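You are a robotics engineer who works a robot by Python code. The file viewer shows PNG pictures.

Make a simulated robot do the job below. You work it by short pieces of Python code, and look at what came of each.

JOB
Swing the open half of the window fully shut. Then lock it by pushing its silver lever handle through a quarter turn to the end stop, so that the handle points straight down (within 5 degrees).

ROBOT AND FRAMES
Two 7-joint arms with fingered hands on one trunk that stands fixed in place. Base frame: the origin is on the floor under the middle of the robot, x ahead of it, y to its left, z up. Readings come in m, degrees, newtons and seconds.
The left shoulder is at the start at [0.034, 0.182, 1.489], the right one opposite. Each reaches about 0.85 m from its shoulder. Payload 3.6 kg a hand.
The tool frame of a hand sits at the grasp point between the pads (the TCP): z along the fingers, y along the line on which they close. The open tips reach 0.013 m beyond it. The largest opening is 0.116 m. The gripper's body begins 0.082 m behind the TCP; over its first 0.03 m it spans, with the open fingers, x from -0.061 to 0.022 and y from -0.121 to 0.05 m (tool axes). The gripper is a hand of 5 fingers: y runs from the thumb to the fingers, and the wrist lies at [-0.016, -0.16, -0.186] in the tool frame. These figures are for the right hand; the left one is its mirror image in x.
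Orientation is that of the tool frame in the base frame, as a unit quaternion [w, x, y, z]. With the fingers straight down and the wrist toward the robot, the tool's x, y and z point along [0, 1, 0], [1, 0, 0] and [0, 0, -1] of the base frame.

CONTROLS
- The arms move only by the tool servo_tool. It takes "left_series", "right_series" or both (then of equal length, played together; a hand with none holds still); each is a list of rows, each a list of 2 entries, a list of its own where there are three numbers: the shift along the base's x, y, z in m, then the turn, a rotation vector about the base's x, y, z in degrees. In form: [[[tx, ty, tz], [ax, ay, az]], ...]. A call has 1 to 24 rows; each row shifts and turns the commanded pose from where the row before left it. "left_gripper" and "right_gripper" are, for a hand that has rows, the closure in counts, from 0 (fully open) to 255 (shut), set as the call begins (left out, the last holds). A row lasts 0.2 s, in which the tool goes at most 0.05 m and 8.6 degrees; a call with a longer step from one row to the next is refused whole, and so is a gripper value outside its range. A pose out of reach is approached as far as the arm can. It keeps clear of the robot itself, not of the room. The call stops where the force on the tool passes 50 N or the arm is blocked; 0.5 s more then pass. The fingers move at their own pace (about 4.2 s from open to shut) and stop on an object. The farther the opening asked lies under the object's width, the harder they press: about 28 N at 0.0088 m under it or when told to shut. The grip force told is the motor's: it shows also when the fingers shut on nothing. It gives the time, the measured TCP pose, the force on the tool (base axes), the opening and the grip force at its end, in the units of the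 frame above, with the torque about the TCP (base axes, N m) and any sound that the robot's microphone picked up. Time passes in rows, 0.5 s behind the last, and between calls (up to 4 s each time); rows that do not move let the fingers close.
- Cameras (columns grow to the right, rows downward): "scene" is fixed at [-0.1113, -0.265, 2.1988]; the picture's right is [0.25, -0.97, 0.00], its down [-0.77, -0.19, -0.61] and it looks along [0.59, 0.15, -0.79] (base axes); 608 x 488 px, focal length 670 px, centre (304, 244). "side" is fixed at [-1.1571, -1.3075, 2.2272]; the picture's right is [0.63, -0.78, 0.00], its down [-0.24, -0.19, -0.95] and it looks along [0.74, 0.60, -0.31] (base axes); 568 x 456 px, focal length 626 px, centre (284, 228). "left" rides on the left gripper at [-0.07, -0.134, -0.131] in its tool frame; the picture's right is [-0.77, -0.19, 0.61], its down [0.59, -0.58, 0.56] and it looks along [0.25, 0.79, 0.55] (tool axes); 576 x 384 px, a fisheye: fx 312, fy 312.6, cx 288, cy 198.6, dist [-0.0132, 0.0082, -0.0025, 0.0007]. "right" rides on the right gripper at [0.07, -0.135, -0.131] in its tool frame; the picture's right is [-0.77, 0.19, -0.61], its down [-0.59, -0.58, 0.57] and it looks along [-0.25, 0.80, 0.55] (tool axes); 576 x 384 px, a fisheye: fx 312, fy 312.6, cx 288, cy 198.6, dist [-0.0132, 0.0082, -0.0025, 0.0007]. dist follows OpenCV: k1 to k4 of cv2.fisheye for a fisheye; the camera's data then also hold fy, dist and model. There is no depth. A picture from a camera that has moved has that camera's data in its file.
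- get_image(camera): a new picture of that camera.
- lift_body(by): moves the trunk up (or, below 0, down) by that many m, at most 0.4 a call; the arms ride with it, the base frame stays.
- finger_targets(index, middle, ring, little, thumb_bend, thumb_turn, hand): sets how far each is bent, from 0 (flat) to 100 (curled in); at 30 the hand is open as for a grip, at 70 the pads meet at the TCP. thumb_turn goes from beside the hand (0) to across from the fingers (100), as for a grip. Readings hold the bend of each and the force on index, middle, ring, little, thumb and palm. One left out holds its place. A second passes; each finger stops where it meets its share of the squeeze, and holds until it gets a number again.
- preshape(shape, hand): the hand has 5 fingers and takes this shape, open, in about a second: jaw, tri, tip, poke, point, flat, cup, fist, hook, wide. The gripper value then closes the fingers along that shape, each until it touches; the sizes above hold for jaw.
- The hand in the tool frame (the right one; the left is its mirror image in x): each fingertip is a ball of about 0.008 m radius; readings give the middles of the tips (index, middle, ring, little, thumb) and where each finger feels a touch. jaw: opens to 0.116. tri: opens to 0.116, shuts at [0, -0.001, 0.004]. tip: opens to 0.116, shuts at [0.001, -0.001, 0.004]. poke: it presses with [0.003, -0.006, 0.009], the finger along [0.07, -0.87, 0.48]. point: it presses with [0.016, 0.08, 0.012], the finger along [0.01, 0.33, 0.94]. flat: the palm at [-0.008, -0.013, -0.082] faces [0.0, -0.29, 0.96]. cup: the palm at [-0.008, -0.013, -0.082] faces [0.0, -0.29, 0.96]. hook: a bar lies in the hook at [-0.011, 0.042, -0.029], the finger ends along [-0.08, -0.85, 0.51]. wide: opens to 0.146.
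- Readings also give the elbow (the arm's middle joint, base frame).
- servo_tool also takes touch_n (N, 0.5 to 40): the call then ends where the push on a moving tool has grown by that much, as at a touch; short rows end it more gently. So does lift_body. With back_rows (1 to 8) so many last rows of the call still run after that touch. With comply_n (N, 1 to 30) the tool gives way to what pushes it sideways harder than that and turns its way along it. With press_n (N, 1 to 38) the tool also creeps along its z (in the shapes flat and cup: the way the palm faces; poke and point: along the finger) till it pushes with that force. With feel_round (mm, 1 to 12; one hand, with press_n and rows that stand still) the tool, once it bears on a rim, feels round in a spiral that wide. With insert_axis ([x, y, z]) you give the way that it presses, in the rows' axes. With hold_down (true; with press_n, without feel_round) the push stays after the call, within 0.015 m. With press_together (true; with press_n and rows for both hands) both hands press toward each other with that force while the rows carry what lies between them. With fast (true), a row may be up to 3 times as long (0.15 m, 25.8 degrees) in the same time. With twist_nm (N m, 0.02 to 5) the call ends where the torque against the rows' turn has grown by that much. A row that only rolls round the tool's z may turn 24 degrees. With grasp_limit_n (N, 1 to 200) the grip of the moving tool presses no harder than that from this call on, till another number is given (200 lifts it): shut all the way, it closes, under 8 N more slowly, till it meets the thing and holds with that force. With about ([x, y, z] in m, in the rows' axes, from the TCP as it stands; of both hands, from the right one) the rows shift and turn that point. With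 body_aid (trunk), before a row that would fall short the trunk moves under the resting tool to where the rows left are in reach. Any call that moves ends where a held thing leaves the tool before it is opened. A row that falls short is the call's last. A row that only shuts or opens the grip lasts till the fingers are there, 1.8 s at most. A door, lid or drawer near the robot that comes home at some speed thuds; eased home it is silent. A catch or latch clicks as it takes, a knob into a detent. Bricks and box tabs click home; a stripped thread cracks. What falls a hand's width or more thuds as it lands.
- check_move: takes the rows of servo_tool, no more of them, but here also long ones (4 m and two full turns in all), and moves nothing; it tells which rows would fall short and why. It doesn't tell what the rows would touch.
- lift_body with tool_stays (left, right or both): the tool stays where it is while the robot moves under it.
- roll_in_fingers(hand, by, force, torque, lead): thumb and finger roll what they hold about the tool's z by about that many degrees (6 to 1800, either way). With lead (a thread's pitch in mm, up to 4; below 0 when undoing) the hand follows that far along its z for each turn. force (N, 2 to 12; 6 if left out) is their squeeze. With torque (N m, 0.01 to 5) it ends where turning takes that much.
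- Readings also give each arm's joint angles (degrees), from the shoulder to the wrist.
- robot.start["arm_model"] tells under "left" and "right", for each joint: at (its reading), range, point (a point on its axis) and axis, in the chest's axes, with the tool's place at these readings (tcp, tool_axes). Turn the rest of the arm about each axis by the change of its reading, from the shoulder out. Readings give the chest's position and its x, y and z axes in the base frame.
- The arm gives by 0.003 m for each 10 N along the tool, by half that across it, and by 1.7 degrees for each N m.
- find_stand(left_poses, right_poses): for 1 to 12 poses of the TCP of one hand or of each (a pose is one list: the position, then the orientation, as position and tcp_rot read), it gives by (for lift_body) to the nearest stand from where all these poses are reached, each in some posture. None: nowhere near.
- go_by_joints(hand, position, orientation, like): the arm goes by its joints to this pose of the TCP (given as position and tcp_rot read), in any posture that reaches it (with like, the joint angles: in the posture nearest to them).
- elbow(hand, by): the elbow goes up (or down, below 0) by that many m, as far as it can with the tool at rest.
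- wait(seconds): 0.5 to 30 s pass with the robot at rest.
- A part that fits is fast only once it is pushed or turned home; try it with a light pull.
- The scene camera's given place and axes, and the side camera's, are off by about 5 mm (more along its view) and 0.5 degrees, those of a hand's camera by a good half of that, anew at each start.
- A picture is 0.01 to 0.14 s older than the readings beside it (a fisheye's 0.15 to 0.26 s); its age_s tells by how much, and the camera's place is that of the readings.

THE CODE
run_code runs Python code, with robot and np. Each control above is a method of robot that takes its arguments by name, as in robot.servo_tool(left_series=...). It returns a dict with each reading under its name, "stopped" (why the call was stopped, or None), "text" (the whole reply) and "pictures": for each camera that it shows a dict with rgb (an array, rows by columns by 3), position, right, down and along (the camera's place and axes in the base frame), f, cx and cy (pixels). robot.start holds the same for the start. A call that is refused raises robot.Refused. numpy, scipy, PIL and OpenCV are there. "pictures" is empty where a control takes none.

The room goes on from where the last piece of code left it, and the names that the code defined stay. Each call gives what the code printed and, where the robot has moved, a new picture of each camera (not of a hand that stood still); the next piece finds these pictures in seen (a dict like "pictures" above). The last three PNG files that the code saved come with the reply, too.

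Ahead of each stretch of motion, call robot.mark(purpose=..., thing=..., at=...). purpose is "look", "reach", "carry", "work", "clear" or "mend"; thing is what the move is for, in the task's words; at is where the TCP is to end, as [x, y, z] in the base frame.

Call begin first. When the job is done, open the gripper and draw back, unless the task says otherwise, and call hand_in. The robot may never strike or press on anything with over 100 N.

Request:
begin()

```text
The code runs in /workdir/runs/start0.
time_s: 0.0
left_position: [0.4315, -0.0325, 1.742]
left_tcp_rot: [0.0, 0.707, 0.707, -0.001]
left_wrist_force: [0.1, 0.7, 0.4]
left_moment: [-0.02, -0.02, 0.02]
left_finger_gap: 0.116
left_grasp_force: 0.0
left_shape: jaw
left_bend: [30.0, 30.0, 30.0, 30.0, 30.0, 98.0]
left_finger forces: [0.0, 0.1, 0.1, 0.1, 0.0, 0.1]
left_fingertips: [[-0.0091, 0.0657, 0.0048], [0.0103, 0.0658, 0.0046], [0.0284, 0.0659, 0.0005], [0.0436, 0.066, -0.0197], [-0.0005, -0.0668, 0.0041]]
left_joint angles: [138.5, 37.9, -59.2, 64.9, 84.2, -109.2, 57.0]
left_elbow: [0.2247, 0.1956, 1.7421]
right_position: [0.2598, -0.3462, 1.7667]
right_tcp_rot: [0.0, 0.707, 0.707, 0.0]
right_wrist_force: [0.8, -0.6, 0.2]
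right_moment: [0.02, -0.02, 0.0]
right_finger_gap: 0.116
right_grasp_force: 0.1
right_shape: jaw
right_bend: [30.0, 30.0, 30.0, 30.0, 30.0, 98.0]
right_finger forces: [0.0, 0.1, 0.0, 0.0, 0.1, 0.0]
right_fingertips: [[0.0088, 0.0656, 0.0042], [-0.01, 0.0663, 0.0047], [-0.028, 0.0659, 0.0002], [-0.0439, 0.0658, -0.02], [0.0007, -0.068, 0.0037]]
right_joint angles: [28.7, 140.0, 24.3, 68.7, -49.8, 101.5, -170.5]
right_elbow: [-0.0326, -0.3882, 1.6956]
trunk travel left (down, up): [-0.648, 0.115]
chest position: [0.0012, 0.0002, 1.4566]
chest axes: [[1.0, -0.0002, -0.0035], [0.0002, 1.0, 0.0003], [0.0035, -0.0003, 1.0]]
at 0 s; pictures: scene, right, left, side
```

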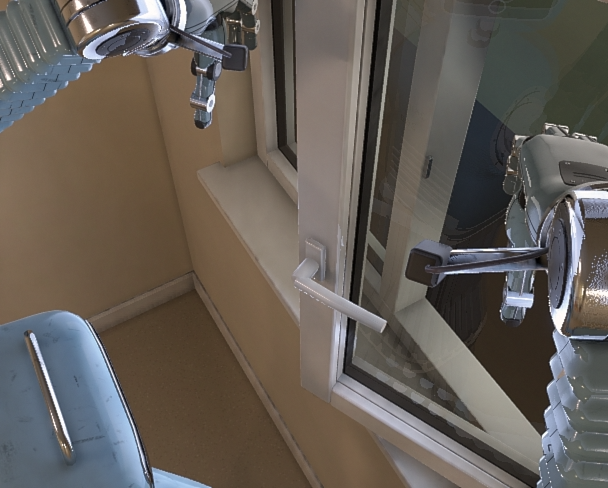

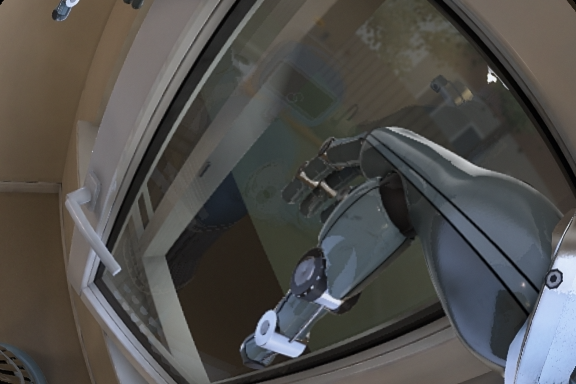

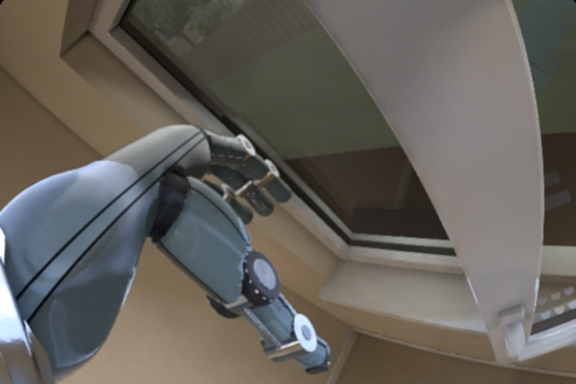

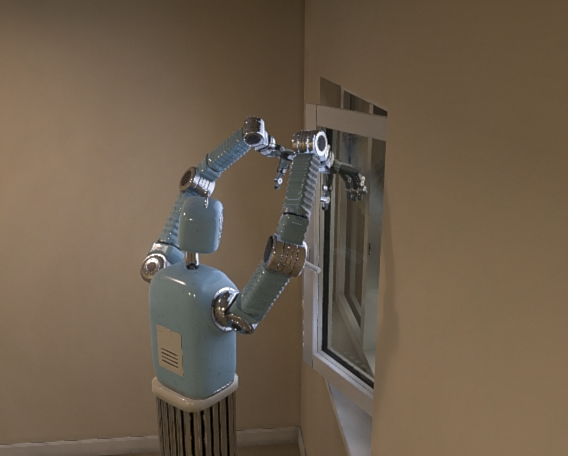

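```python
from PIL import Image
import json
S=robot.start
print(S.keys())
for k,p in S['pictures'].items():
    print(k,{a:(b if a!='rgb' else b.shape) for a,b in p.items()})
print(json.dumps(S['arm_model']))
def up(p,box,s,name):
    im=Image.fromarray(p['rgb']).crop(box)
    im=im.resize((im.width*s,im.height*s),Image.BICUBIC); im.save(name)
P0=S['pictures']
up(P0['scene'],(0,0,608,488),2,'a.png')
up(P0['side'],(230,60,430,456),3,'b.png')
up(P0['right'],(0,0,576,384),2,'c.png')
```

```text
dict_keys(['stopped', 'text', 'time_s', 'left_position', 'left_tcp_rot', 'left_wrist_force', 'left_moment', 'left_finger_gap', 'left_grasp_force', 'left_shape', 'left_bend', 'left_finger forces', 'left_fingertips', 'left_joint angles', 'left_elbow', 'right_position', 'right_tcp_rot', 'right_wrist_force', 'right_moment', 'right_finger_gap', 'right_grasp_force', 'right_shape', 'right_bend', 'right_finger forces', 'right_fingertips', 'right_joint angles', 'right_elbow', 'trunk travel left (down, up)', 'chest position', 'chest axes', 'pictures', 'arm_model'])
scene {'position': array([-0.1113, -0.265 ,  2.1988]), 'right': array([ 0.2458, -0.9693,  0.    ]), 'down': array([-0.7661, -0.1942, -0.6127]), 'along': array([ 0.5939,  0.1506, -0.7903]), 'f': 670.4, 'cx': 304.0, 'cy': 244.0, 'age_s': 0.027, 'rgb': (488, 608, 3)}
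right {'position': array([ 0.1245, -0.277 ,  1.8976]), 'right': array([ 0.1865, -0.7691,  0.6113]), 'down': array([-0.5765, -0.5895, -0.5657]), 'along': array([ 0.7955, -0.247 , -0.5533]), 'f': 312.0, 'cx': 288.0, 'cy': 198.6, 'fy': 312.6, 'dist': array([-0.0132,  0.0082, -0.0025,  0.0007]), 'model': 'fisheye', 'age_s': 0.209, 'rgb': (384, 576, 3)}
left {'position': array([ 0.2971, -0.1042,  1.8728]), 'right': array([-0.1876, -0.7697, -0.6102]), 'down': array([-0.5772,  0.5891, -0.5656]), 'along': array([ 0.7948,  0.2461, -0.5548]), 'f': 312.0, 'cx': 288.0, 'cy': 198.6, 'fy': 312.6, 'dist': array([-0.0132,  0.0082, -0.0025,  0.0007]), 'model': 'fisheye', 'age_s': 0.221, 'rgb': (384, 576, 3)}
side {'position': array([-1.1571, -1.3075,  2.2272]), 'right': array([ 0.6277, -0.7784,  0.    ]), 'down': array([-0.2406, -0.194 , -0.951 ]), 'along': array([ 0.7403,  0.597 , -0.3091]), 'f': 626.4, 'cx': 284.0, 'cy': 228.0, 'age_s': 0.03, 'rgb': (456, 568, 3)}
{"left": {"at": [138.48, 37.91, -59.16, 64.87, 84.25, -109.23, 56.99], "range": [[-66.0, 170.0], [-23.0, 147.0], [-147.0, 147.0], [2.0, 144.0], [-164.0, 164.0], [-115.0, 115.0], [-172.0, 172.0]], "point": [[0.0198, 0.125, 0.0001], [0.0331, 0.1826, 0.0337], [0.0912, 0.1949, 0.1061], [0.2212, 0.1963, 0.2839], [0.2489, 0.1385, 0.3563], [0.2681, -0.0163, 0.4746], [0.3091, -0.0164, 0.438]], "axis": [[0.0, -0.9554, -0.2953], [-0.7488, -0.1957, 0.6332], [-0.6199, -0.1313, -0.7736], [0.7632, -0.3301, -0.5555], [-0.098, 0.7906, -0.6044], [-0.559, -0.5463, -0.6238], [-0.7451, 0.0008, 0.6669]], "slides": [false, false, false, false, false, false, false], "tcp": [0.4288, -0.0328, 0.2888], "tool_axes": [[-0.0006, 1.0, -0.0018], [1.0, 0.0006, 0.0029], [0.0029, -0.0018, -1.0]]}, "right": {"at": [28.68, 139.98, 24.31, 68.74, -49.78, 101.45,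 -170.51], "range": [[-66.0, 170.0], [-23.0, 147.0], [-147.0, 147.0], [2.0, 144.0], [-164.0, 164.0], [-115.0, 115.0], [-172.0, 172.0]], "point": [[0.0198, -0.1242, 0.0002], [0.0295, -0.1915, 0.0025], [0.0051, -0.2535, 0.0683], [-0.0332, -0.3856, 0.2404], [-0.0013, -0.3932, 0.3314], [0.0959, -0.3613, 0.4984], [0.1369, -0.3614, 0.4618]], "axis": [[0.0, -0.9553, 0.2958], [-0.8773, -0.142, -0.4586], [-0.26, -0.6625, 0.7025], [-0.7289, 0.6119, 0.3072], [0.4959, 0.1625, 0.853], [-0.1102, 0.9862, -0.1238], [0.7457, -0.0003, -0.6662]], "slides": [false, false, false, false, false, false, false], "tcp": [0.2567, -0.3452, 0.3127], "tool_axes": [[-0.0004, 1.0, -0.0008], [1.0, 0.0004, 0.0039], [0.0039, -0.0008, -1.0]]}}
at 0 s; pictures: a.png, b.png, c.png
```

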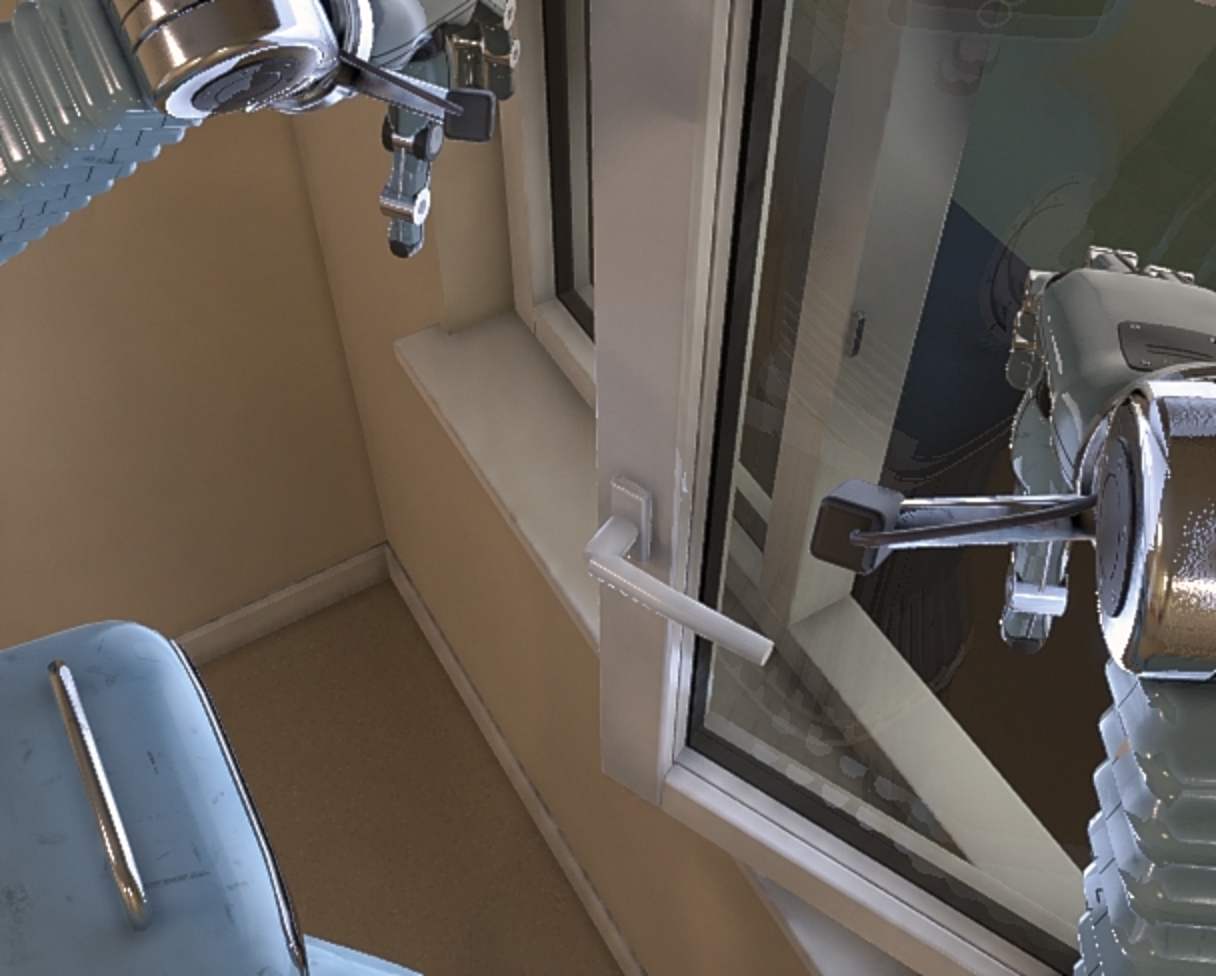

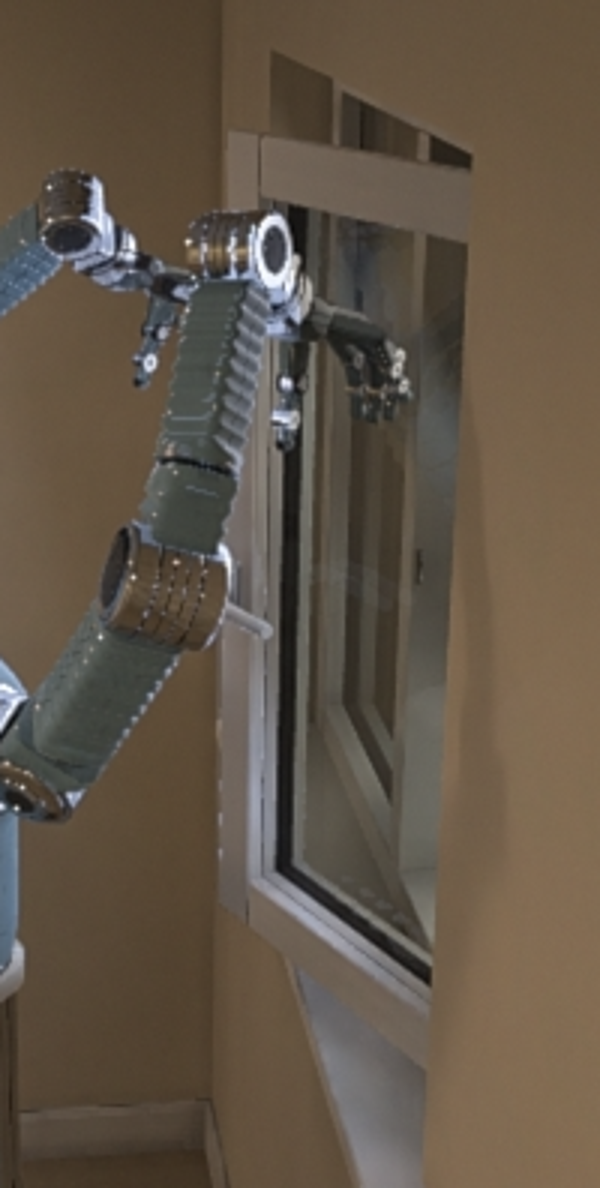

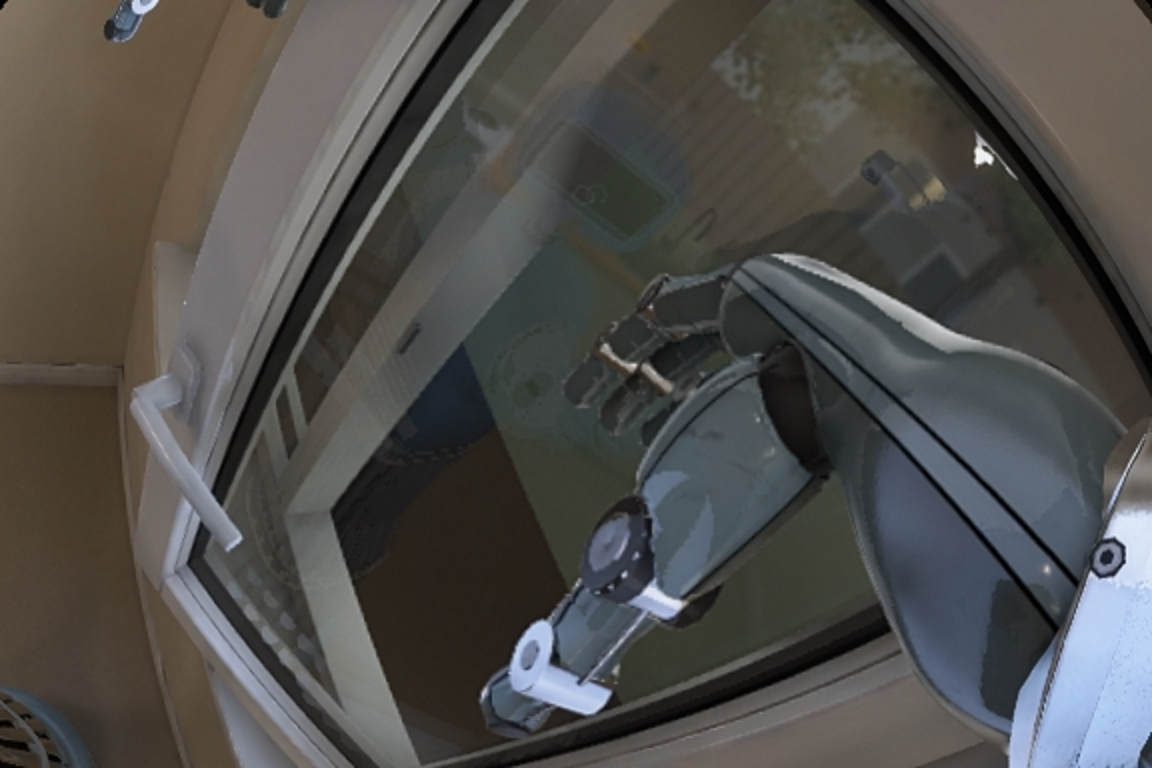

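```python
import cv2
from PIL import ImageDraw
def ray(p,u,v):
    if p.get('model')=='fisheye':
        K=np.array([[p['f'],0,p['cx']],[0,p['fy'],p['cy']],[0,0,1.]])
        xd=(u-p['cx'])/p['f']; yd=(v-p['cy'])/p['fy']; td=np.hypot(xd,yd); t=td; k=p['dist']
        for i in range(20):
            t=td/(1+k[0]*t**2+k[1]*t**4+k[2]*t**6+k[3]*t**8)
        d=np.array([np.sin(t)*xd/td,np.sin(t)*yd/td,np.cos(t)])
    else:
        d=np.array([(u-p['cx'])/p['f'],(v-p['cy'])/p['f'],1.])
    w=d[0]*np.array(p['right'])+d[1]*np.array(p['down'])+d[2]*np.array(p['along'])
    return np.array(p['position']),w/np.linalg.norm(w)
def proj(p,X):
    d=np.array(X,float)-p['position']; x,y,z=d@p['right'],d@p['down'],d@p['along']
    if p.get('model')=='fisheye':
        r=np.hypot(x,y); t=np.arctan2(r,z); k=p['dist']; td=t*(1+k[0]*t**2+k[1]*t**4+k[2]*t**6+k[3]*t**8)
        return np.array([p['cx']+p['f']*td*x/r,p['cy']+p['fy']*td*y/r])
    return np.array([p['cx']+p['f']*x/z,p['cy']+p['f']*y/z])
def tri(obs):
    A=np.zeros((3,3));b=np.zeros(3)
    for p,u,v in obs:
        o,d=ray(p,u,v); M=np.eye(3)-np.outer(d,d); A+=M;b+=M@o
    X=np.linalg.solve(A,b)
    return X.round(4),[(proj(p,X)-[u,v]).round(1).tolist() for p,u,v in obs]
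def onplane(p,u,v,n,d0):
    o,d=ray(p,u,v); n=np.array(n,float); return o+d*(d0-n@o)/(n@d)
def zoom(p,box,s,name=None,gain=1.0,step=10,pts=[]):
    a=np.clip(p['rgb'].astype(float)*gain,0,255).astype(np.uint8)
    im=Image.fromarray(a).crop(box); im=im.resize((im.width*s,im.height*s),Image.BICUBIC)
    d=ImageDraw.Draw(im)
    for u in range((box[0]//step+1)*step,box[2],step):
        x=(u-box[0])*s; d.line([x,0,x,6],fill='yellow'); d.text((x+2,6),str(u),fill='yellow')
    for v in range((box[1]//step+1)*step,box[3],step):
        y=(v-box[1])*s; d.line([0,y,6,y],fill='yellow'); d.text((8,y-5),str(v),fill='yellow')
    for X in pts:
        u,v=proj(p,X); x=(u-box[0])*s;y=(v-box[1])*s; d.ellipse([x-2,y-2,x+2,y+2],fill='red')
    if name: im.save(name)
    return im
zoom(P0['scene'],(280,220,440,420),5,'a.png',1.4)
zoom(P0['right'],(50,150,200,320),6,'b.png',1.4)
zoom(P0['left'],(300,200,576,384),4,'c.png',1.3)
```

```text
at 0 s; pictures: a.png, b.png, c.png
```

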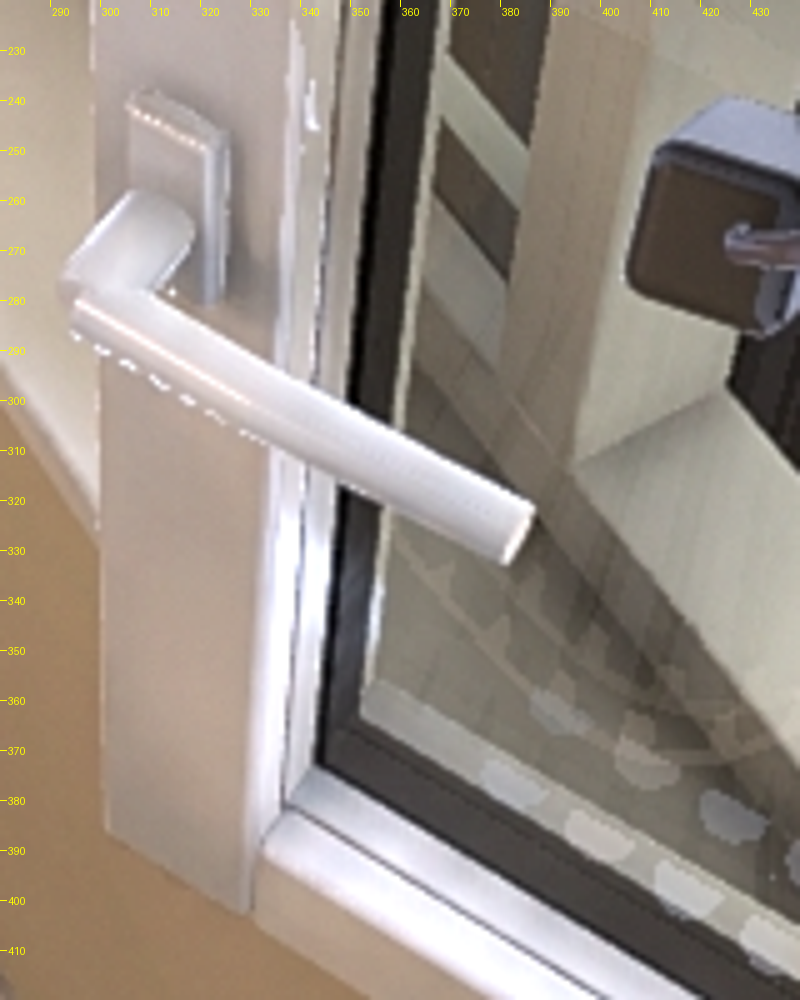

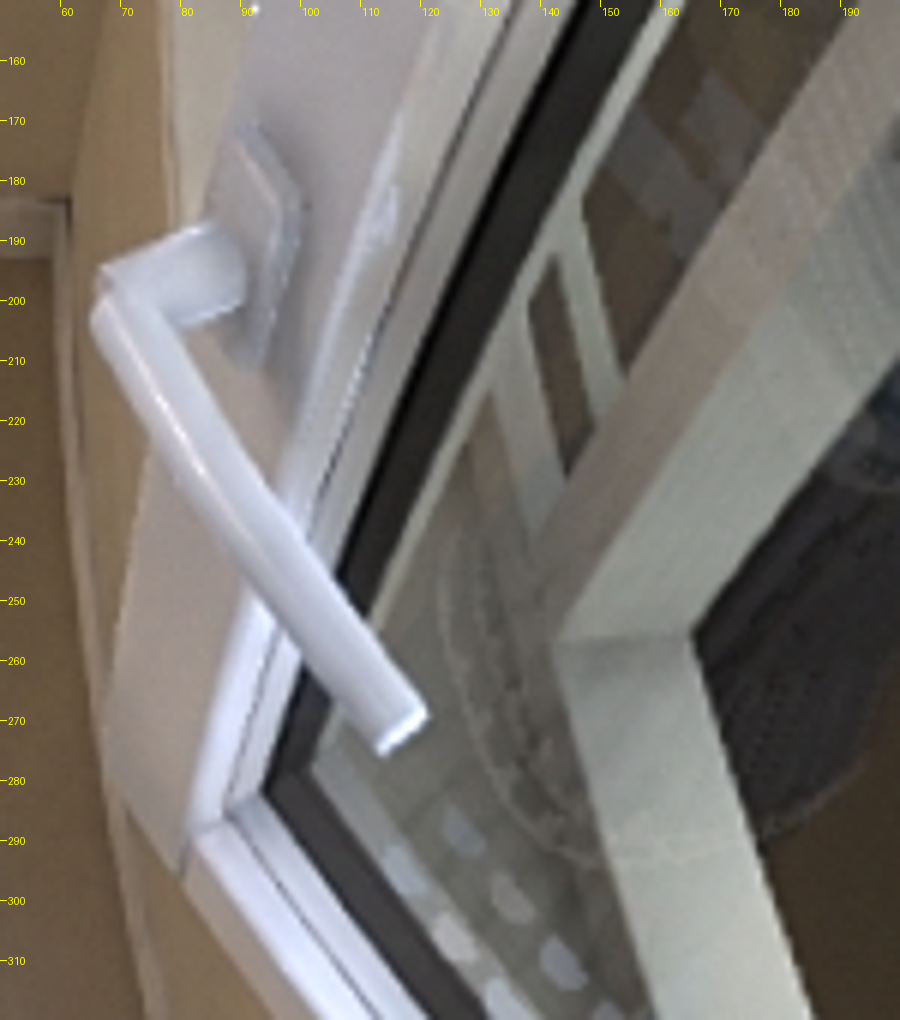

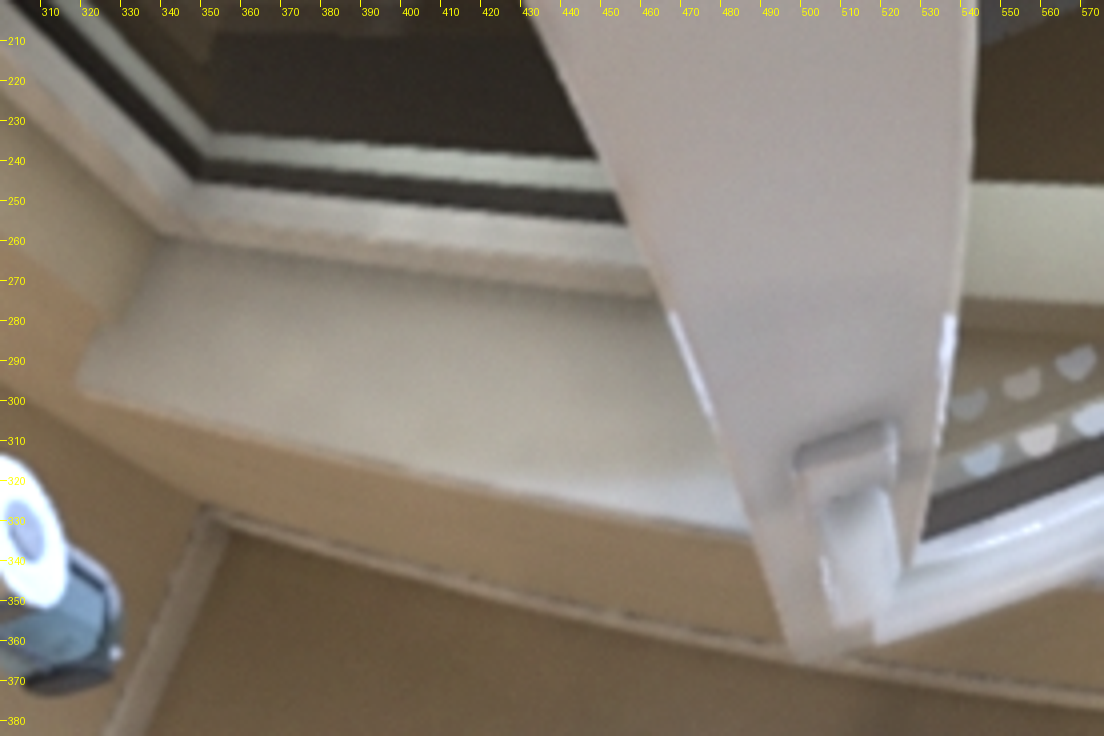

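```python
sc,ri,le,si=P0['scene'],P0['right'],P0['left'],P0['side']
zoom(si,(290,240,400,420),6,'a.png',1.6)
zoom(si,(290,60,400,240),6,'b.png',1.6)
zoom(ri,(150,200,576,384),3,'c.png',1.8,20)
print('tip',tri([(sc,384,327),(ri,117,272),(si,319.5,270.5)]))
print('tip',tri([(sc,384,327),(ri,117,272)]))
print('sash bottom free corner',tri([(sc,301,386),(ri,67,275),(le,498,365),(si,303,361)]))
print('stile bottom inner',tri([(sc,329.5,403),(ri,80,296),(si,312.5,367)]))
print('inner corner gasket',tri([(sc,343.5,373.5),(ri,94,282),(si,322,350)]))
print('rose top left',tri([(sc,305.5,241),(ri,88.5,171),(le,499,318)]))
print('rose top right',tri([(sc,322,250),(ri,97,184),(le,522,312)]))
print('frame inner corner',tri([(sc,395,313),(ri,142.5,256.5),(si,363.5,350)]))
print('frame outer corner',tri([(sc,425,297),(ri,165.5,255.5)]))
print('sill left corner',tri([(sc,197,171),(le,319,293)]))
print('fixed gasket corner',tri([(sc,278,148),(le,348,245)]))
print('room corner',tri([(sc,193.5,271),(le,352,327),(ri,61,183),(si,300,427)]))
```

```text
tip (array([ 0.3178, -0.2541,  1.499 ]), [[-1.4, -1.9], [3.7, 1.5], [-1.4, 0.4]])
tip (array([ 0.3037, -0.2535,  1.5215]), [[-2.2, -1.9], [1.2, 2.4]])
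sash bottom free corner (array([ 0.4067, -0.1239,  1.0966]), [[-2.3, -1.7], [1.3, 3.0], [-0.0, -2.8], [-1.9, -0.2]])
stile bottom inner (array([ 0.3858, -0.1831,  1.1024]), [[-1.1, -1.9], [2.1, 1.3], [-1.5, 0.2]])
inner corner gasket (array([ 0.4192, -0.1983,  1.1588]), [[-1.0, -2.2], [2.1, 1.4], [-1.4, 0.3]])
rose top left (array([ 0.381 , -0.1378,  1.5523]), [[-3.4, -1.7], [0.1, 2.0], [1.7, -2.3]])
rose top right (array([ 0.3717, -0.1606,  1.5531]), [[-3.5, -1.6], [-0.5, 2.3], [1.7, -3.5]])
frame inner corner (array([ 0.5944, -0.2617,  1.1054]), [[-2.1, -1.8], [1.6, 1.5], [-0.7, 0.2]])
frame outer corner (array([ 0.683 , -0.3161,  1.0467]), [[-1.6, -0.6], [0.8, 0.8]])
sill left corner (array([0.9688, 0.29  , 0.9747]), [[-0.9, -0.4], [0.6, -0.3]])
fixed gasket corner (array([1.0557, 0.1012, 1.0152]), [[-1.1, 0.5], [0.3, -0.8]])
room corner (array([1.2743, 0.5466, 0.0389]), [[-2.3, -0.7], [0.4, -1.4], [0.7, 1.5], [-1.5, -0.4]])
at 0 s; pictures: a.png, b.png, c.png
```

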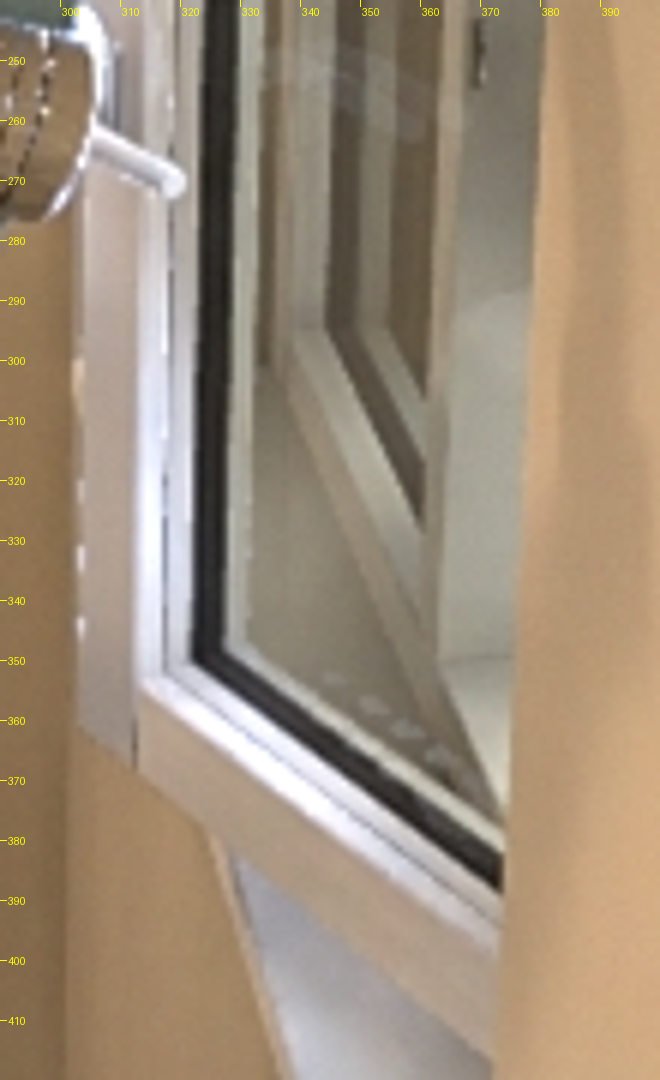

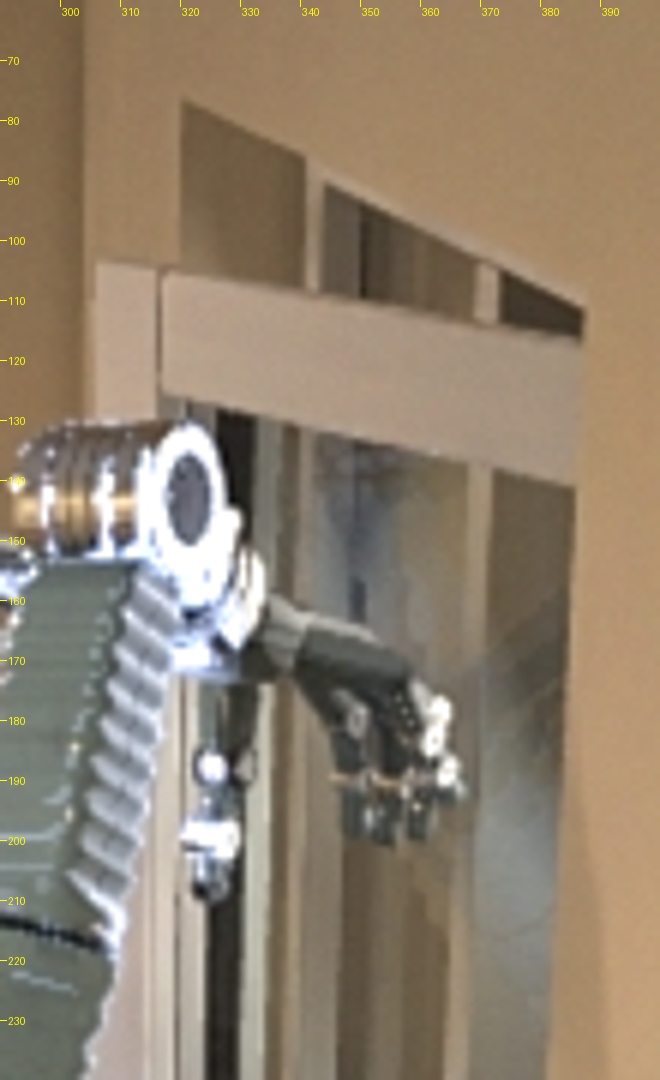

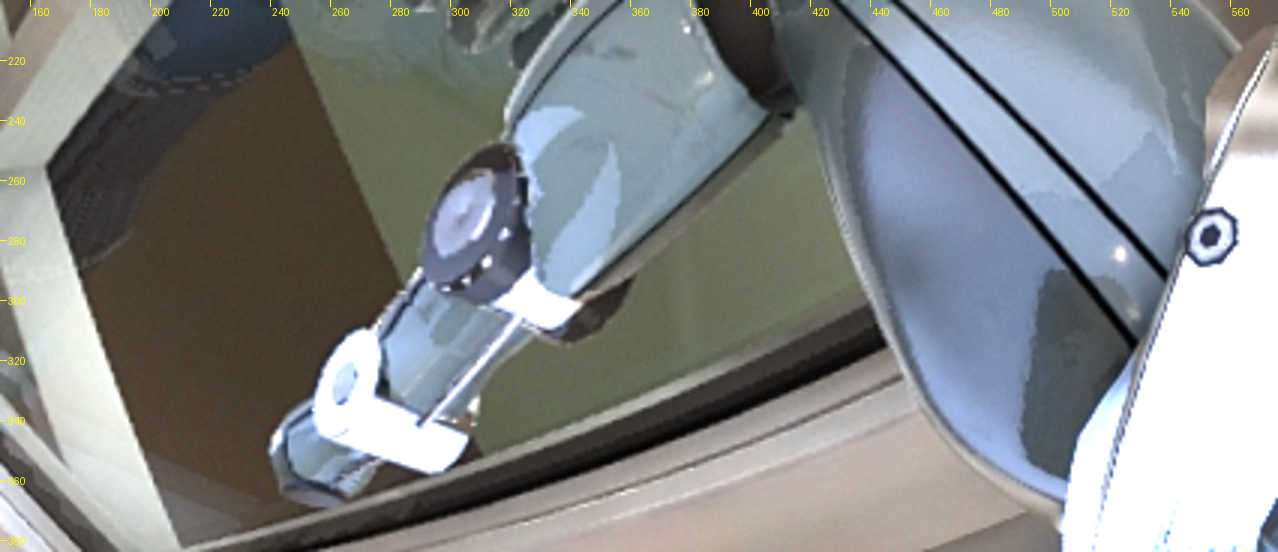

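```python
zoom(sc,(320,290,560,488),5,'a.png',1.5)
zoom(sc,(170,120,340,488),3,'b.png',1.5,20)
zoom(ri,(400,0,576,220),5,'c.png',1.8,20)
```

```text
at 0 s; pictures: a.png, b.png, c.png
```

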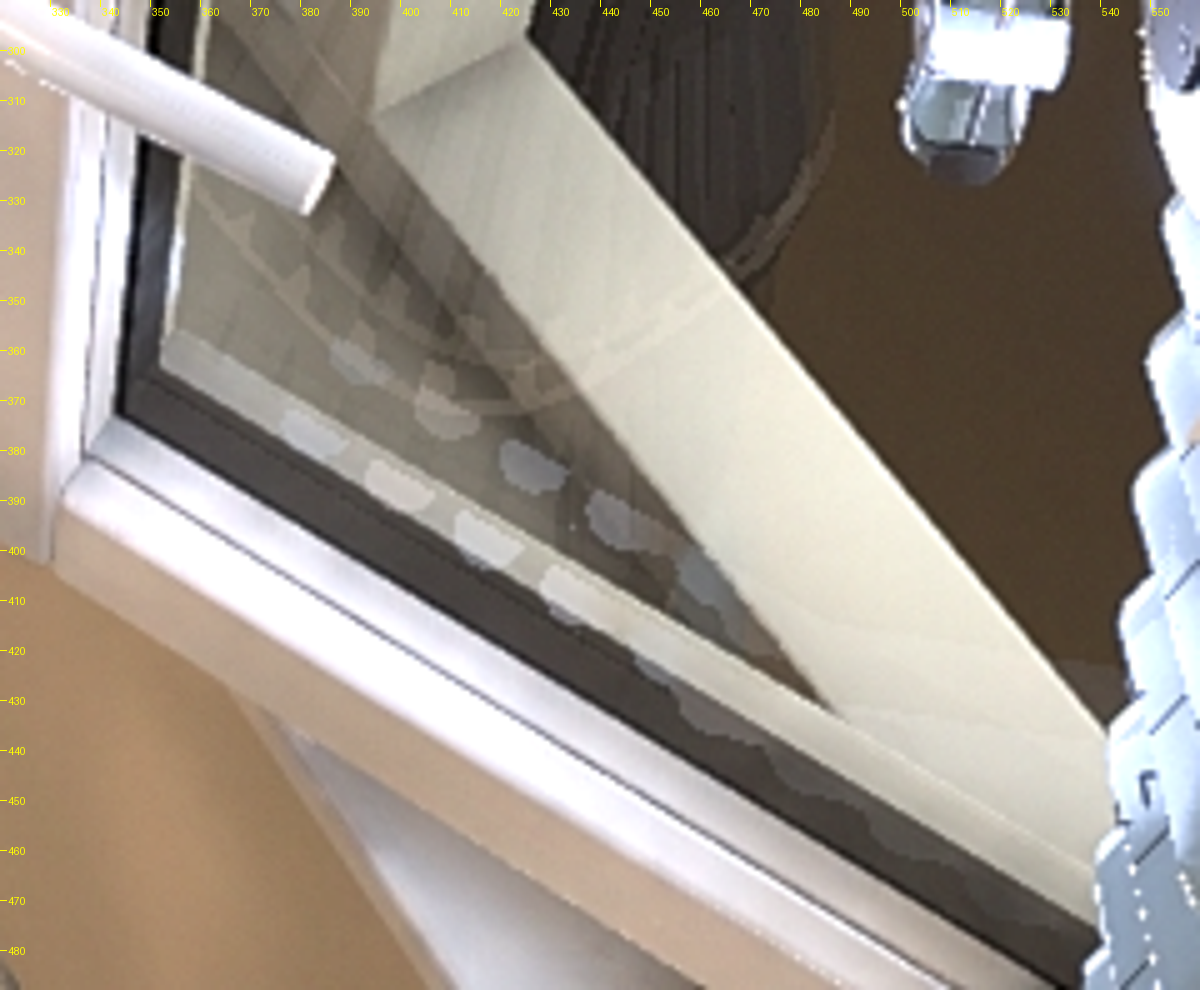

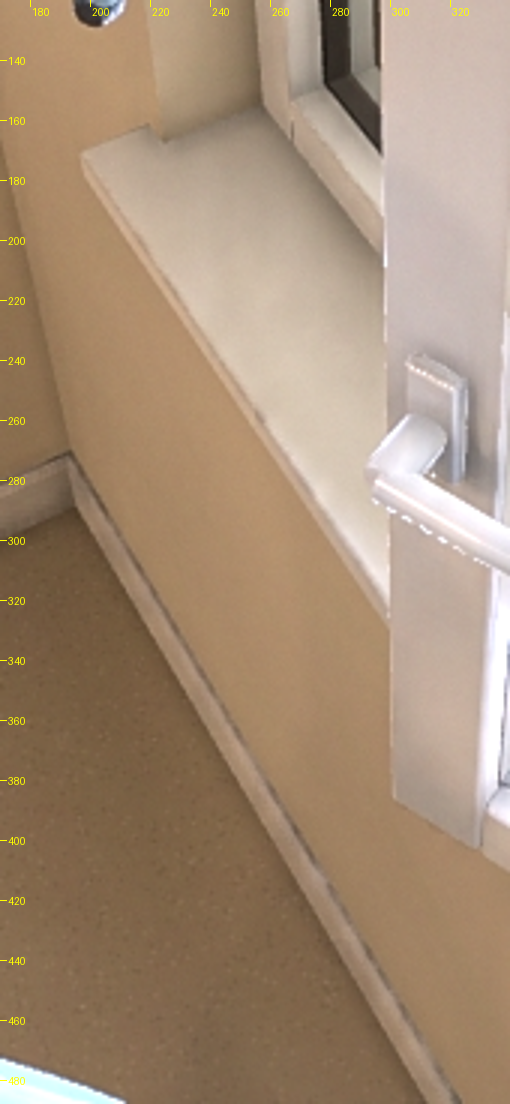

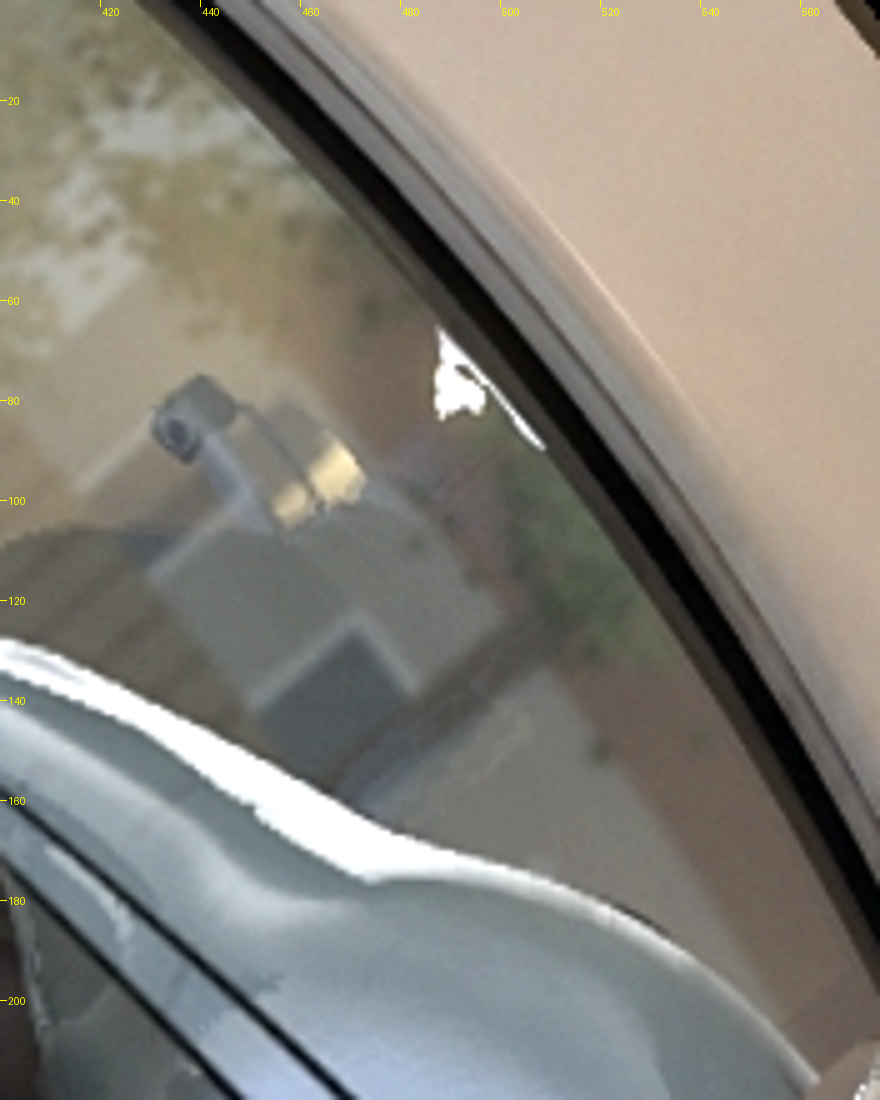

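```python
from scipy.optimize import least_squares
from scipy.spatial.transform import Rotation as Rot
def corr(p,c):
    q=dict(p); R=Rot.from_rotvec(np.radians(c[3:6])).as_matrix()
    q['position']=np.array(p['position'])+c[:3]
    for k in('right','down','along'): q[k]=R@np.array(p[k])
    return q
names=['scene','right','left','side']
pts={
'tip':[('scene',384,327),('right',117,272),('side',319.5,270.5)],
'sashcorner':[('scene',301,386),('right',67,275),('left',498,365),('side',303,361)],
'stilein':[('scene',329.5,403),('right',80,296),('side',312.5,367)],
'gasket':[('scene',343,372.5),('right',94,282),('side',322,350)],
'roseTL':[('scene',305.5,241),('right',88.5,171),('left',499,318)],
'roseTR':[('scene',322,250),('right',97,184),('left',522,312)],
'frin':[('scene',395,313),('right',142.5,256.5),('side',363.5,350)],
'frout':[('scene',425,297),('right',165.5,255.5)],
'sill':[('scene',197,171),('left',319,293)],
'fixg':[('scene',278,148),('left',348,245),('side',344.5,295)],
'room':[('scene',193.5,271),('left',352,327),('right',61,183),('side',300,427)],
'keeper':[('scene',428.5,167),('right',205,169),('side',370,248.5)],
}
# lines: (point, direction key, observations)
lines=[('gasket','s',[('scene',440,431),('scene',532,488),('side',373.5,389),('right',121,320)]),
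('stilein','s',[('scene',461.5,488),('side',372,417),('right',97,320)]),
('frin','w',[('scene',487,432),('side',373,377.5)]),
('frout','w',[('scene',541,435),('right',209.5,382)]),
('room','w',[('scene',324,488),('left',576,372)]),
('sill','w',[('scene',299.5,322),('scene',411,488),('left',487,532-200)]),
('sashcorner','z',[('scene',298.5,220),('scene',296.5,5),('left',433,200),('side',306,104)]),
('gasket','z',[('scene',356,220),('right',146,150),('side',324,240)]),
]
keys=list(pts)
def unpack(x):
    cams={n:corr(P0[n],x[6*i:6*i+6]) for i,n in enumerate(names)}
    X={k:x[26+3*i:29+3*i] for i,k in enumerate(keys)}
    return cams,X,x[24],x[25]
def res(x):
    cams,X,a_s,a_w=unpack(x); r=[]
    for i,n in enumerate(names):
        s=0.6 if n in('left','right') else 1
        r+=list(x[6*i:6*i+3]/(0.004*s))+list(x[6*i+3:6*i+6]/(0.35*s))
    for k in keys:
        for n,u,v in pts[k]: r+=list((proj(cams[n],X[k])-[u,v])/0.7)
    D={'s':np.array([np.cos(np.radians(a_s)),np.sin(np.radians(a_s)),0]),'w':np.array([np.cos(np.radians(a_w)),np.sin(np.radians(a_w)),0]),'z':np.array([0,0,1.])}
    for k,dk,ob in lines:
        for n,u,v in ob:
            o,d=ray(cams[n],u,v); nn=np.cross(X[k]-o,D[dk]); nn/=np.linalg.norm(nn); r.append(nn@d*cams[n]['f']/0.7)
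    return np.array(r)
x0=np.r_[np.zeros(24),72,40,np.concatenate([tri([(P0[n],u,v) for n,u,v in pts[k]])[0] for k in keys])]
f=least_squares(res,x0,loss='soft_l1')
cams,X,a_s,a_w=unpack(f.x)
print(f.x[:24].reshape(4,6).round(4),a_s,a_w)
for k in keys: print(k,X[k].round(4))
print(res(f.x)[24:].round(1))
CC={n:f.x[6*i:6*i+6] for i,n in enumerate(names)}
```

```text
[[ 8.000e-04  2.300e-03  2.000e-04  1.493e-01  5.300e-03  1.275e-01]
 [-1.000e-03 -6.000e-04 -9.000e-04 -1.260e-01  1.451e-01  5.550e-02]
 [ 1.400e-03 -1.000e-03  7.000e-04 -1.579e-01  1.308e-01  1.130e-01]
 [-1.800e-03  2.400e-03  3.000e-04  1.302e-01 -2.931e-01  3.071e-01]] 69.58815306028285 44.7484863282905
tip [ 0.3063 -0.2515  1.5151]
sashcorner [ 0.3971 -0.1248  1.1153]
stilein [ 0.3752 -0.1809  1.1202]
gasket [ 0.4085 -0.1946  1.1783]
roseTL [ 0.3812 -0.137   1.5512]
roseTR [ 0.3715 -0.1597  1.5525]
frin [ 0.5768 -0.2584  1.128 ]
frout [ 0.5677 -0.3058  1.2149]
sill [0.9294 0.2751 1.0189]
fixg [0.9561 0.0751 1.1203]
room [1.2402 0.5279 0.0905]
keeper [ 0.5795 -0.2661  1.5158]
[-0.   0.2  0.4 -0.3 -0.6  0.1  0.2 -0.6 -0.1  2.2  1.1  0.   0.1 -0.1
  0.   0.1 -0.3  0.1 -0.5  0.6 -0.1 -0.4 -0.6 -1.1 -0.8 -0.2 -0.1 -0.1
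  0.3  0.1  0.   0.2 -0.5 -0.  -0.8  0.3  0.2 -1.  -1.1  0.3  0.   0.4
 -0.5  0.2  0.5 -0.3 -1.   0.1  0.2  0.3 -1.1  2.2 -0.3 -0.6  0.8  0.6
  0.5 -0.   0.4  0.2 -0.3 -1.3  0.6 -0.   0.6 -0.2 -0.1  0.1  0.1 -0.
  0.1 -0.1  0.9  0.2  0.5 -1.1 -0.8 -0.4  0.3 -0.6 -3.   0.5 -0.7  1.
  0.9  0.4 -0.5 -0.7 -0.7  0.5  0.3 -0.2 -1.7 -0.1  0.2]
at 0 s; pictures: none, as the robot has not moved
```

```python
es=np.array([np.cos(np.radians(a_s)),np.sin(np.radians(a_s)),0]); ns=np.array([es[1],-es[0],0]) # ns: away from the room
ew=np.array([np.cos(np.radians(a_w)),np.sin(np.radians(a_w)),0]); nw=np.array([ew[1],-ew[0],0])
O=X['sashcorner'].copy(); O[2]=0
def sl(P): return np.array([(P-O)@es,(P-O)@ns,P[2]]).round(4)
for k in keys: print(k,sl(X[k]),'wall',(X[k]@ew).round(4),(X[k]@nw).round(4))
g=X['gasket']@ns
for uv in[(235,384),(445,316),(340,354),(444,0),(576,176)]:
    print(uv,sl(onplane(cams['right'],*uv,ns,g)))
for uv in[(306,104),(387,117),(386,141),(316.5,105)]:
    print(uv,sl(onplane(cams['side'],*uv,ns,O@ns)))
for n,uvs in [('scene',[(312,264),(298,281),(340,305),(384,327),(387,322),(381,332.5),(292,276)]),('right',[(88,194),(70,202),(94,240),(117,272),(121,269),(113,275.5)]),('left',[(513,324),(517,355),(545,345),(576,332)])]:
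    for uv in uvs: print(n,uv,sl(onplane(cams[n],*uv,[0,0,1],1.517)))
for uv in [(256,155),(298,203),(224,167),(219,161)]:
    P=onplane(cams['scene'],*uv,[0,0,1],X['sill'][2]); print(uv,P,P@ew,P@nw)
for uv in [(340,259),(462,274),(328,284)]:
    P=onplane(cams['left'],*uv,[0,0,1],X['sill'][2]); print(uv,P,P@ew,P@nw)
for uv in [(320,76.5),(387.5,111),(371,450)]:
    P=onplane(cams['side'],*uv,nw,X['room']@nw); print(uv,P,P@ew,P@nw)
```

```text
tip [-0.1504 -0.0409  1.5151] wall 0.0405 0.3942
sashcorner [0.     0.     1.1153] wall 0.1942 0.3682
stilein [-6.0200e-02 -1.0000e-03  1.1202e+00] wall 0.1391 0.3926
gasket [-0.0615  0.035   1.1783] wall 0.1531 0.4258
roseTL [-0.017  -0.0107  1.5512] wall 0.1743 0.3656
roseTR [-0.0417 -0.0118  1.5525] wall 0.1514 0.375
frin [-0.0625  0.215   1.128 ] wall 0.2278 0.5896
frout [-0.1101  0.223   1.2149] wall 0.1879 0.6168
sill [0.5604 0.3595 1.0189] wall 0.8537 0.459
fixg [0.3823 0.4542 1.1203] wall 0.7318 0.6197
room [0.9057 0.5626 0.0905] wall 1.2524 0.4982
keeper [-0.0688  0.2203  1.5158] wall 0.2243 0.597
(235, 384) [-0.3982  0.035   1.4051]
(445, 316) [-0.4067  0.035   1.7852]
(340, 354) [-0.3992  0.035   1.651 ]
(444, 0) [-0.1968  0.035   1.95  ]
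(576, 176) [-0.3611  0.035   1.9498]
(306, 104) [ 8.0000e-04 -0.0000e+00  2.0052e+00]
(387, 117) [-0.3876  0.      2.0107]
(386, 141) [-0.3885 -0.      1.9489]
(316.5, 105) [-0.058 -0.     2.008]
scene (312, 264) [-0.0295 -0.0143  1.517 ]
scene (298, 281) [-0.0299 -0.0455  1.517 ]
scene (340, 305) [-0.0916 -0.0455  1.517 ]
scene (384, 327) [-0.1507 -0.0418  1.517 ]
scene (387, 322) [-0.1501 -0.0339  1.517 ]
scene (381, 332.5) [-0.1516 -0.0501  1.517 ]
scene (292, 276) [-0.0195 -0.0436  1.517 ]
right (88, 194) [-0.0313 -0.0131  1.517 ]
right (70, 202) [-0.0319 -0.0449  1.517 ]
right (94, 240) [-0.0979 -0.0436  1.517 ]
right (117, 272) [-0.1508 -0.0421  1.517 ]
right (121, 269) [-0.1503 -0.0347  1.517 ]
right (113, 275.5) [-0.1519 -0.0499  1.517 ]
left (513, 324) [-0.0313 -0.0127  1.517 ]
left (517, 355) [-0.0296 -0.0475  1.517 ]
left (545, 345) [-0.0617 -0.0465  1.517 ]
left (576, 332) [-0.0986 -0.0452  1.517 ]
(256, 155) [1.017881   0.15227943 1.01893106] 0.8301072303418401 0.6084346564245707
(298, 203) [0.89018861 0.01098049 1.01893106] 0.6399457145949522 0.6188907980009073
(224, 167) [0.95894754 0.21617638 1.01893106] 0.8332356513329987 0.5215658670821732
(219, 161) [0.97547153 0.2346919  1.01893106] 0.8580059134235286 0.520048898981991
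(340, 259) [1.01340885 0.14967577 1.01893106] 0.8250981308931437 0.6071354092858187
(462, 274) [ 0.69475956 -0.17193345  1.01893106] 0.37238054993456987 0.6112157470638983
(328, 284) [0.9465317  0.22641025 1.01893106] 0.8316224747884385 0.5055570322355601
(320, 76.5) [0.89632525 0.18696981 2.04593964] 0.7681997457081743 0.49822265912751934
(387.5, 111) [ 0.14984195 -0.55298837  2.04187191] -0.28288323135088617 0.49822265912751923
(371, 450) [ 0.14336842 -0.5594053   1.1037073 ] -0.29199825096162774 0.49822265912751934
at 0 s; pictures: none, as the robot has not moved
```

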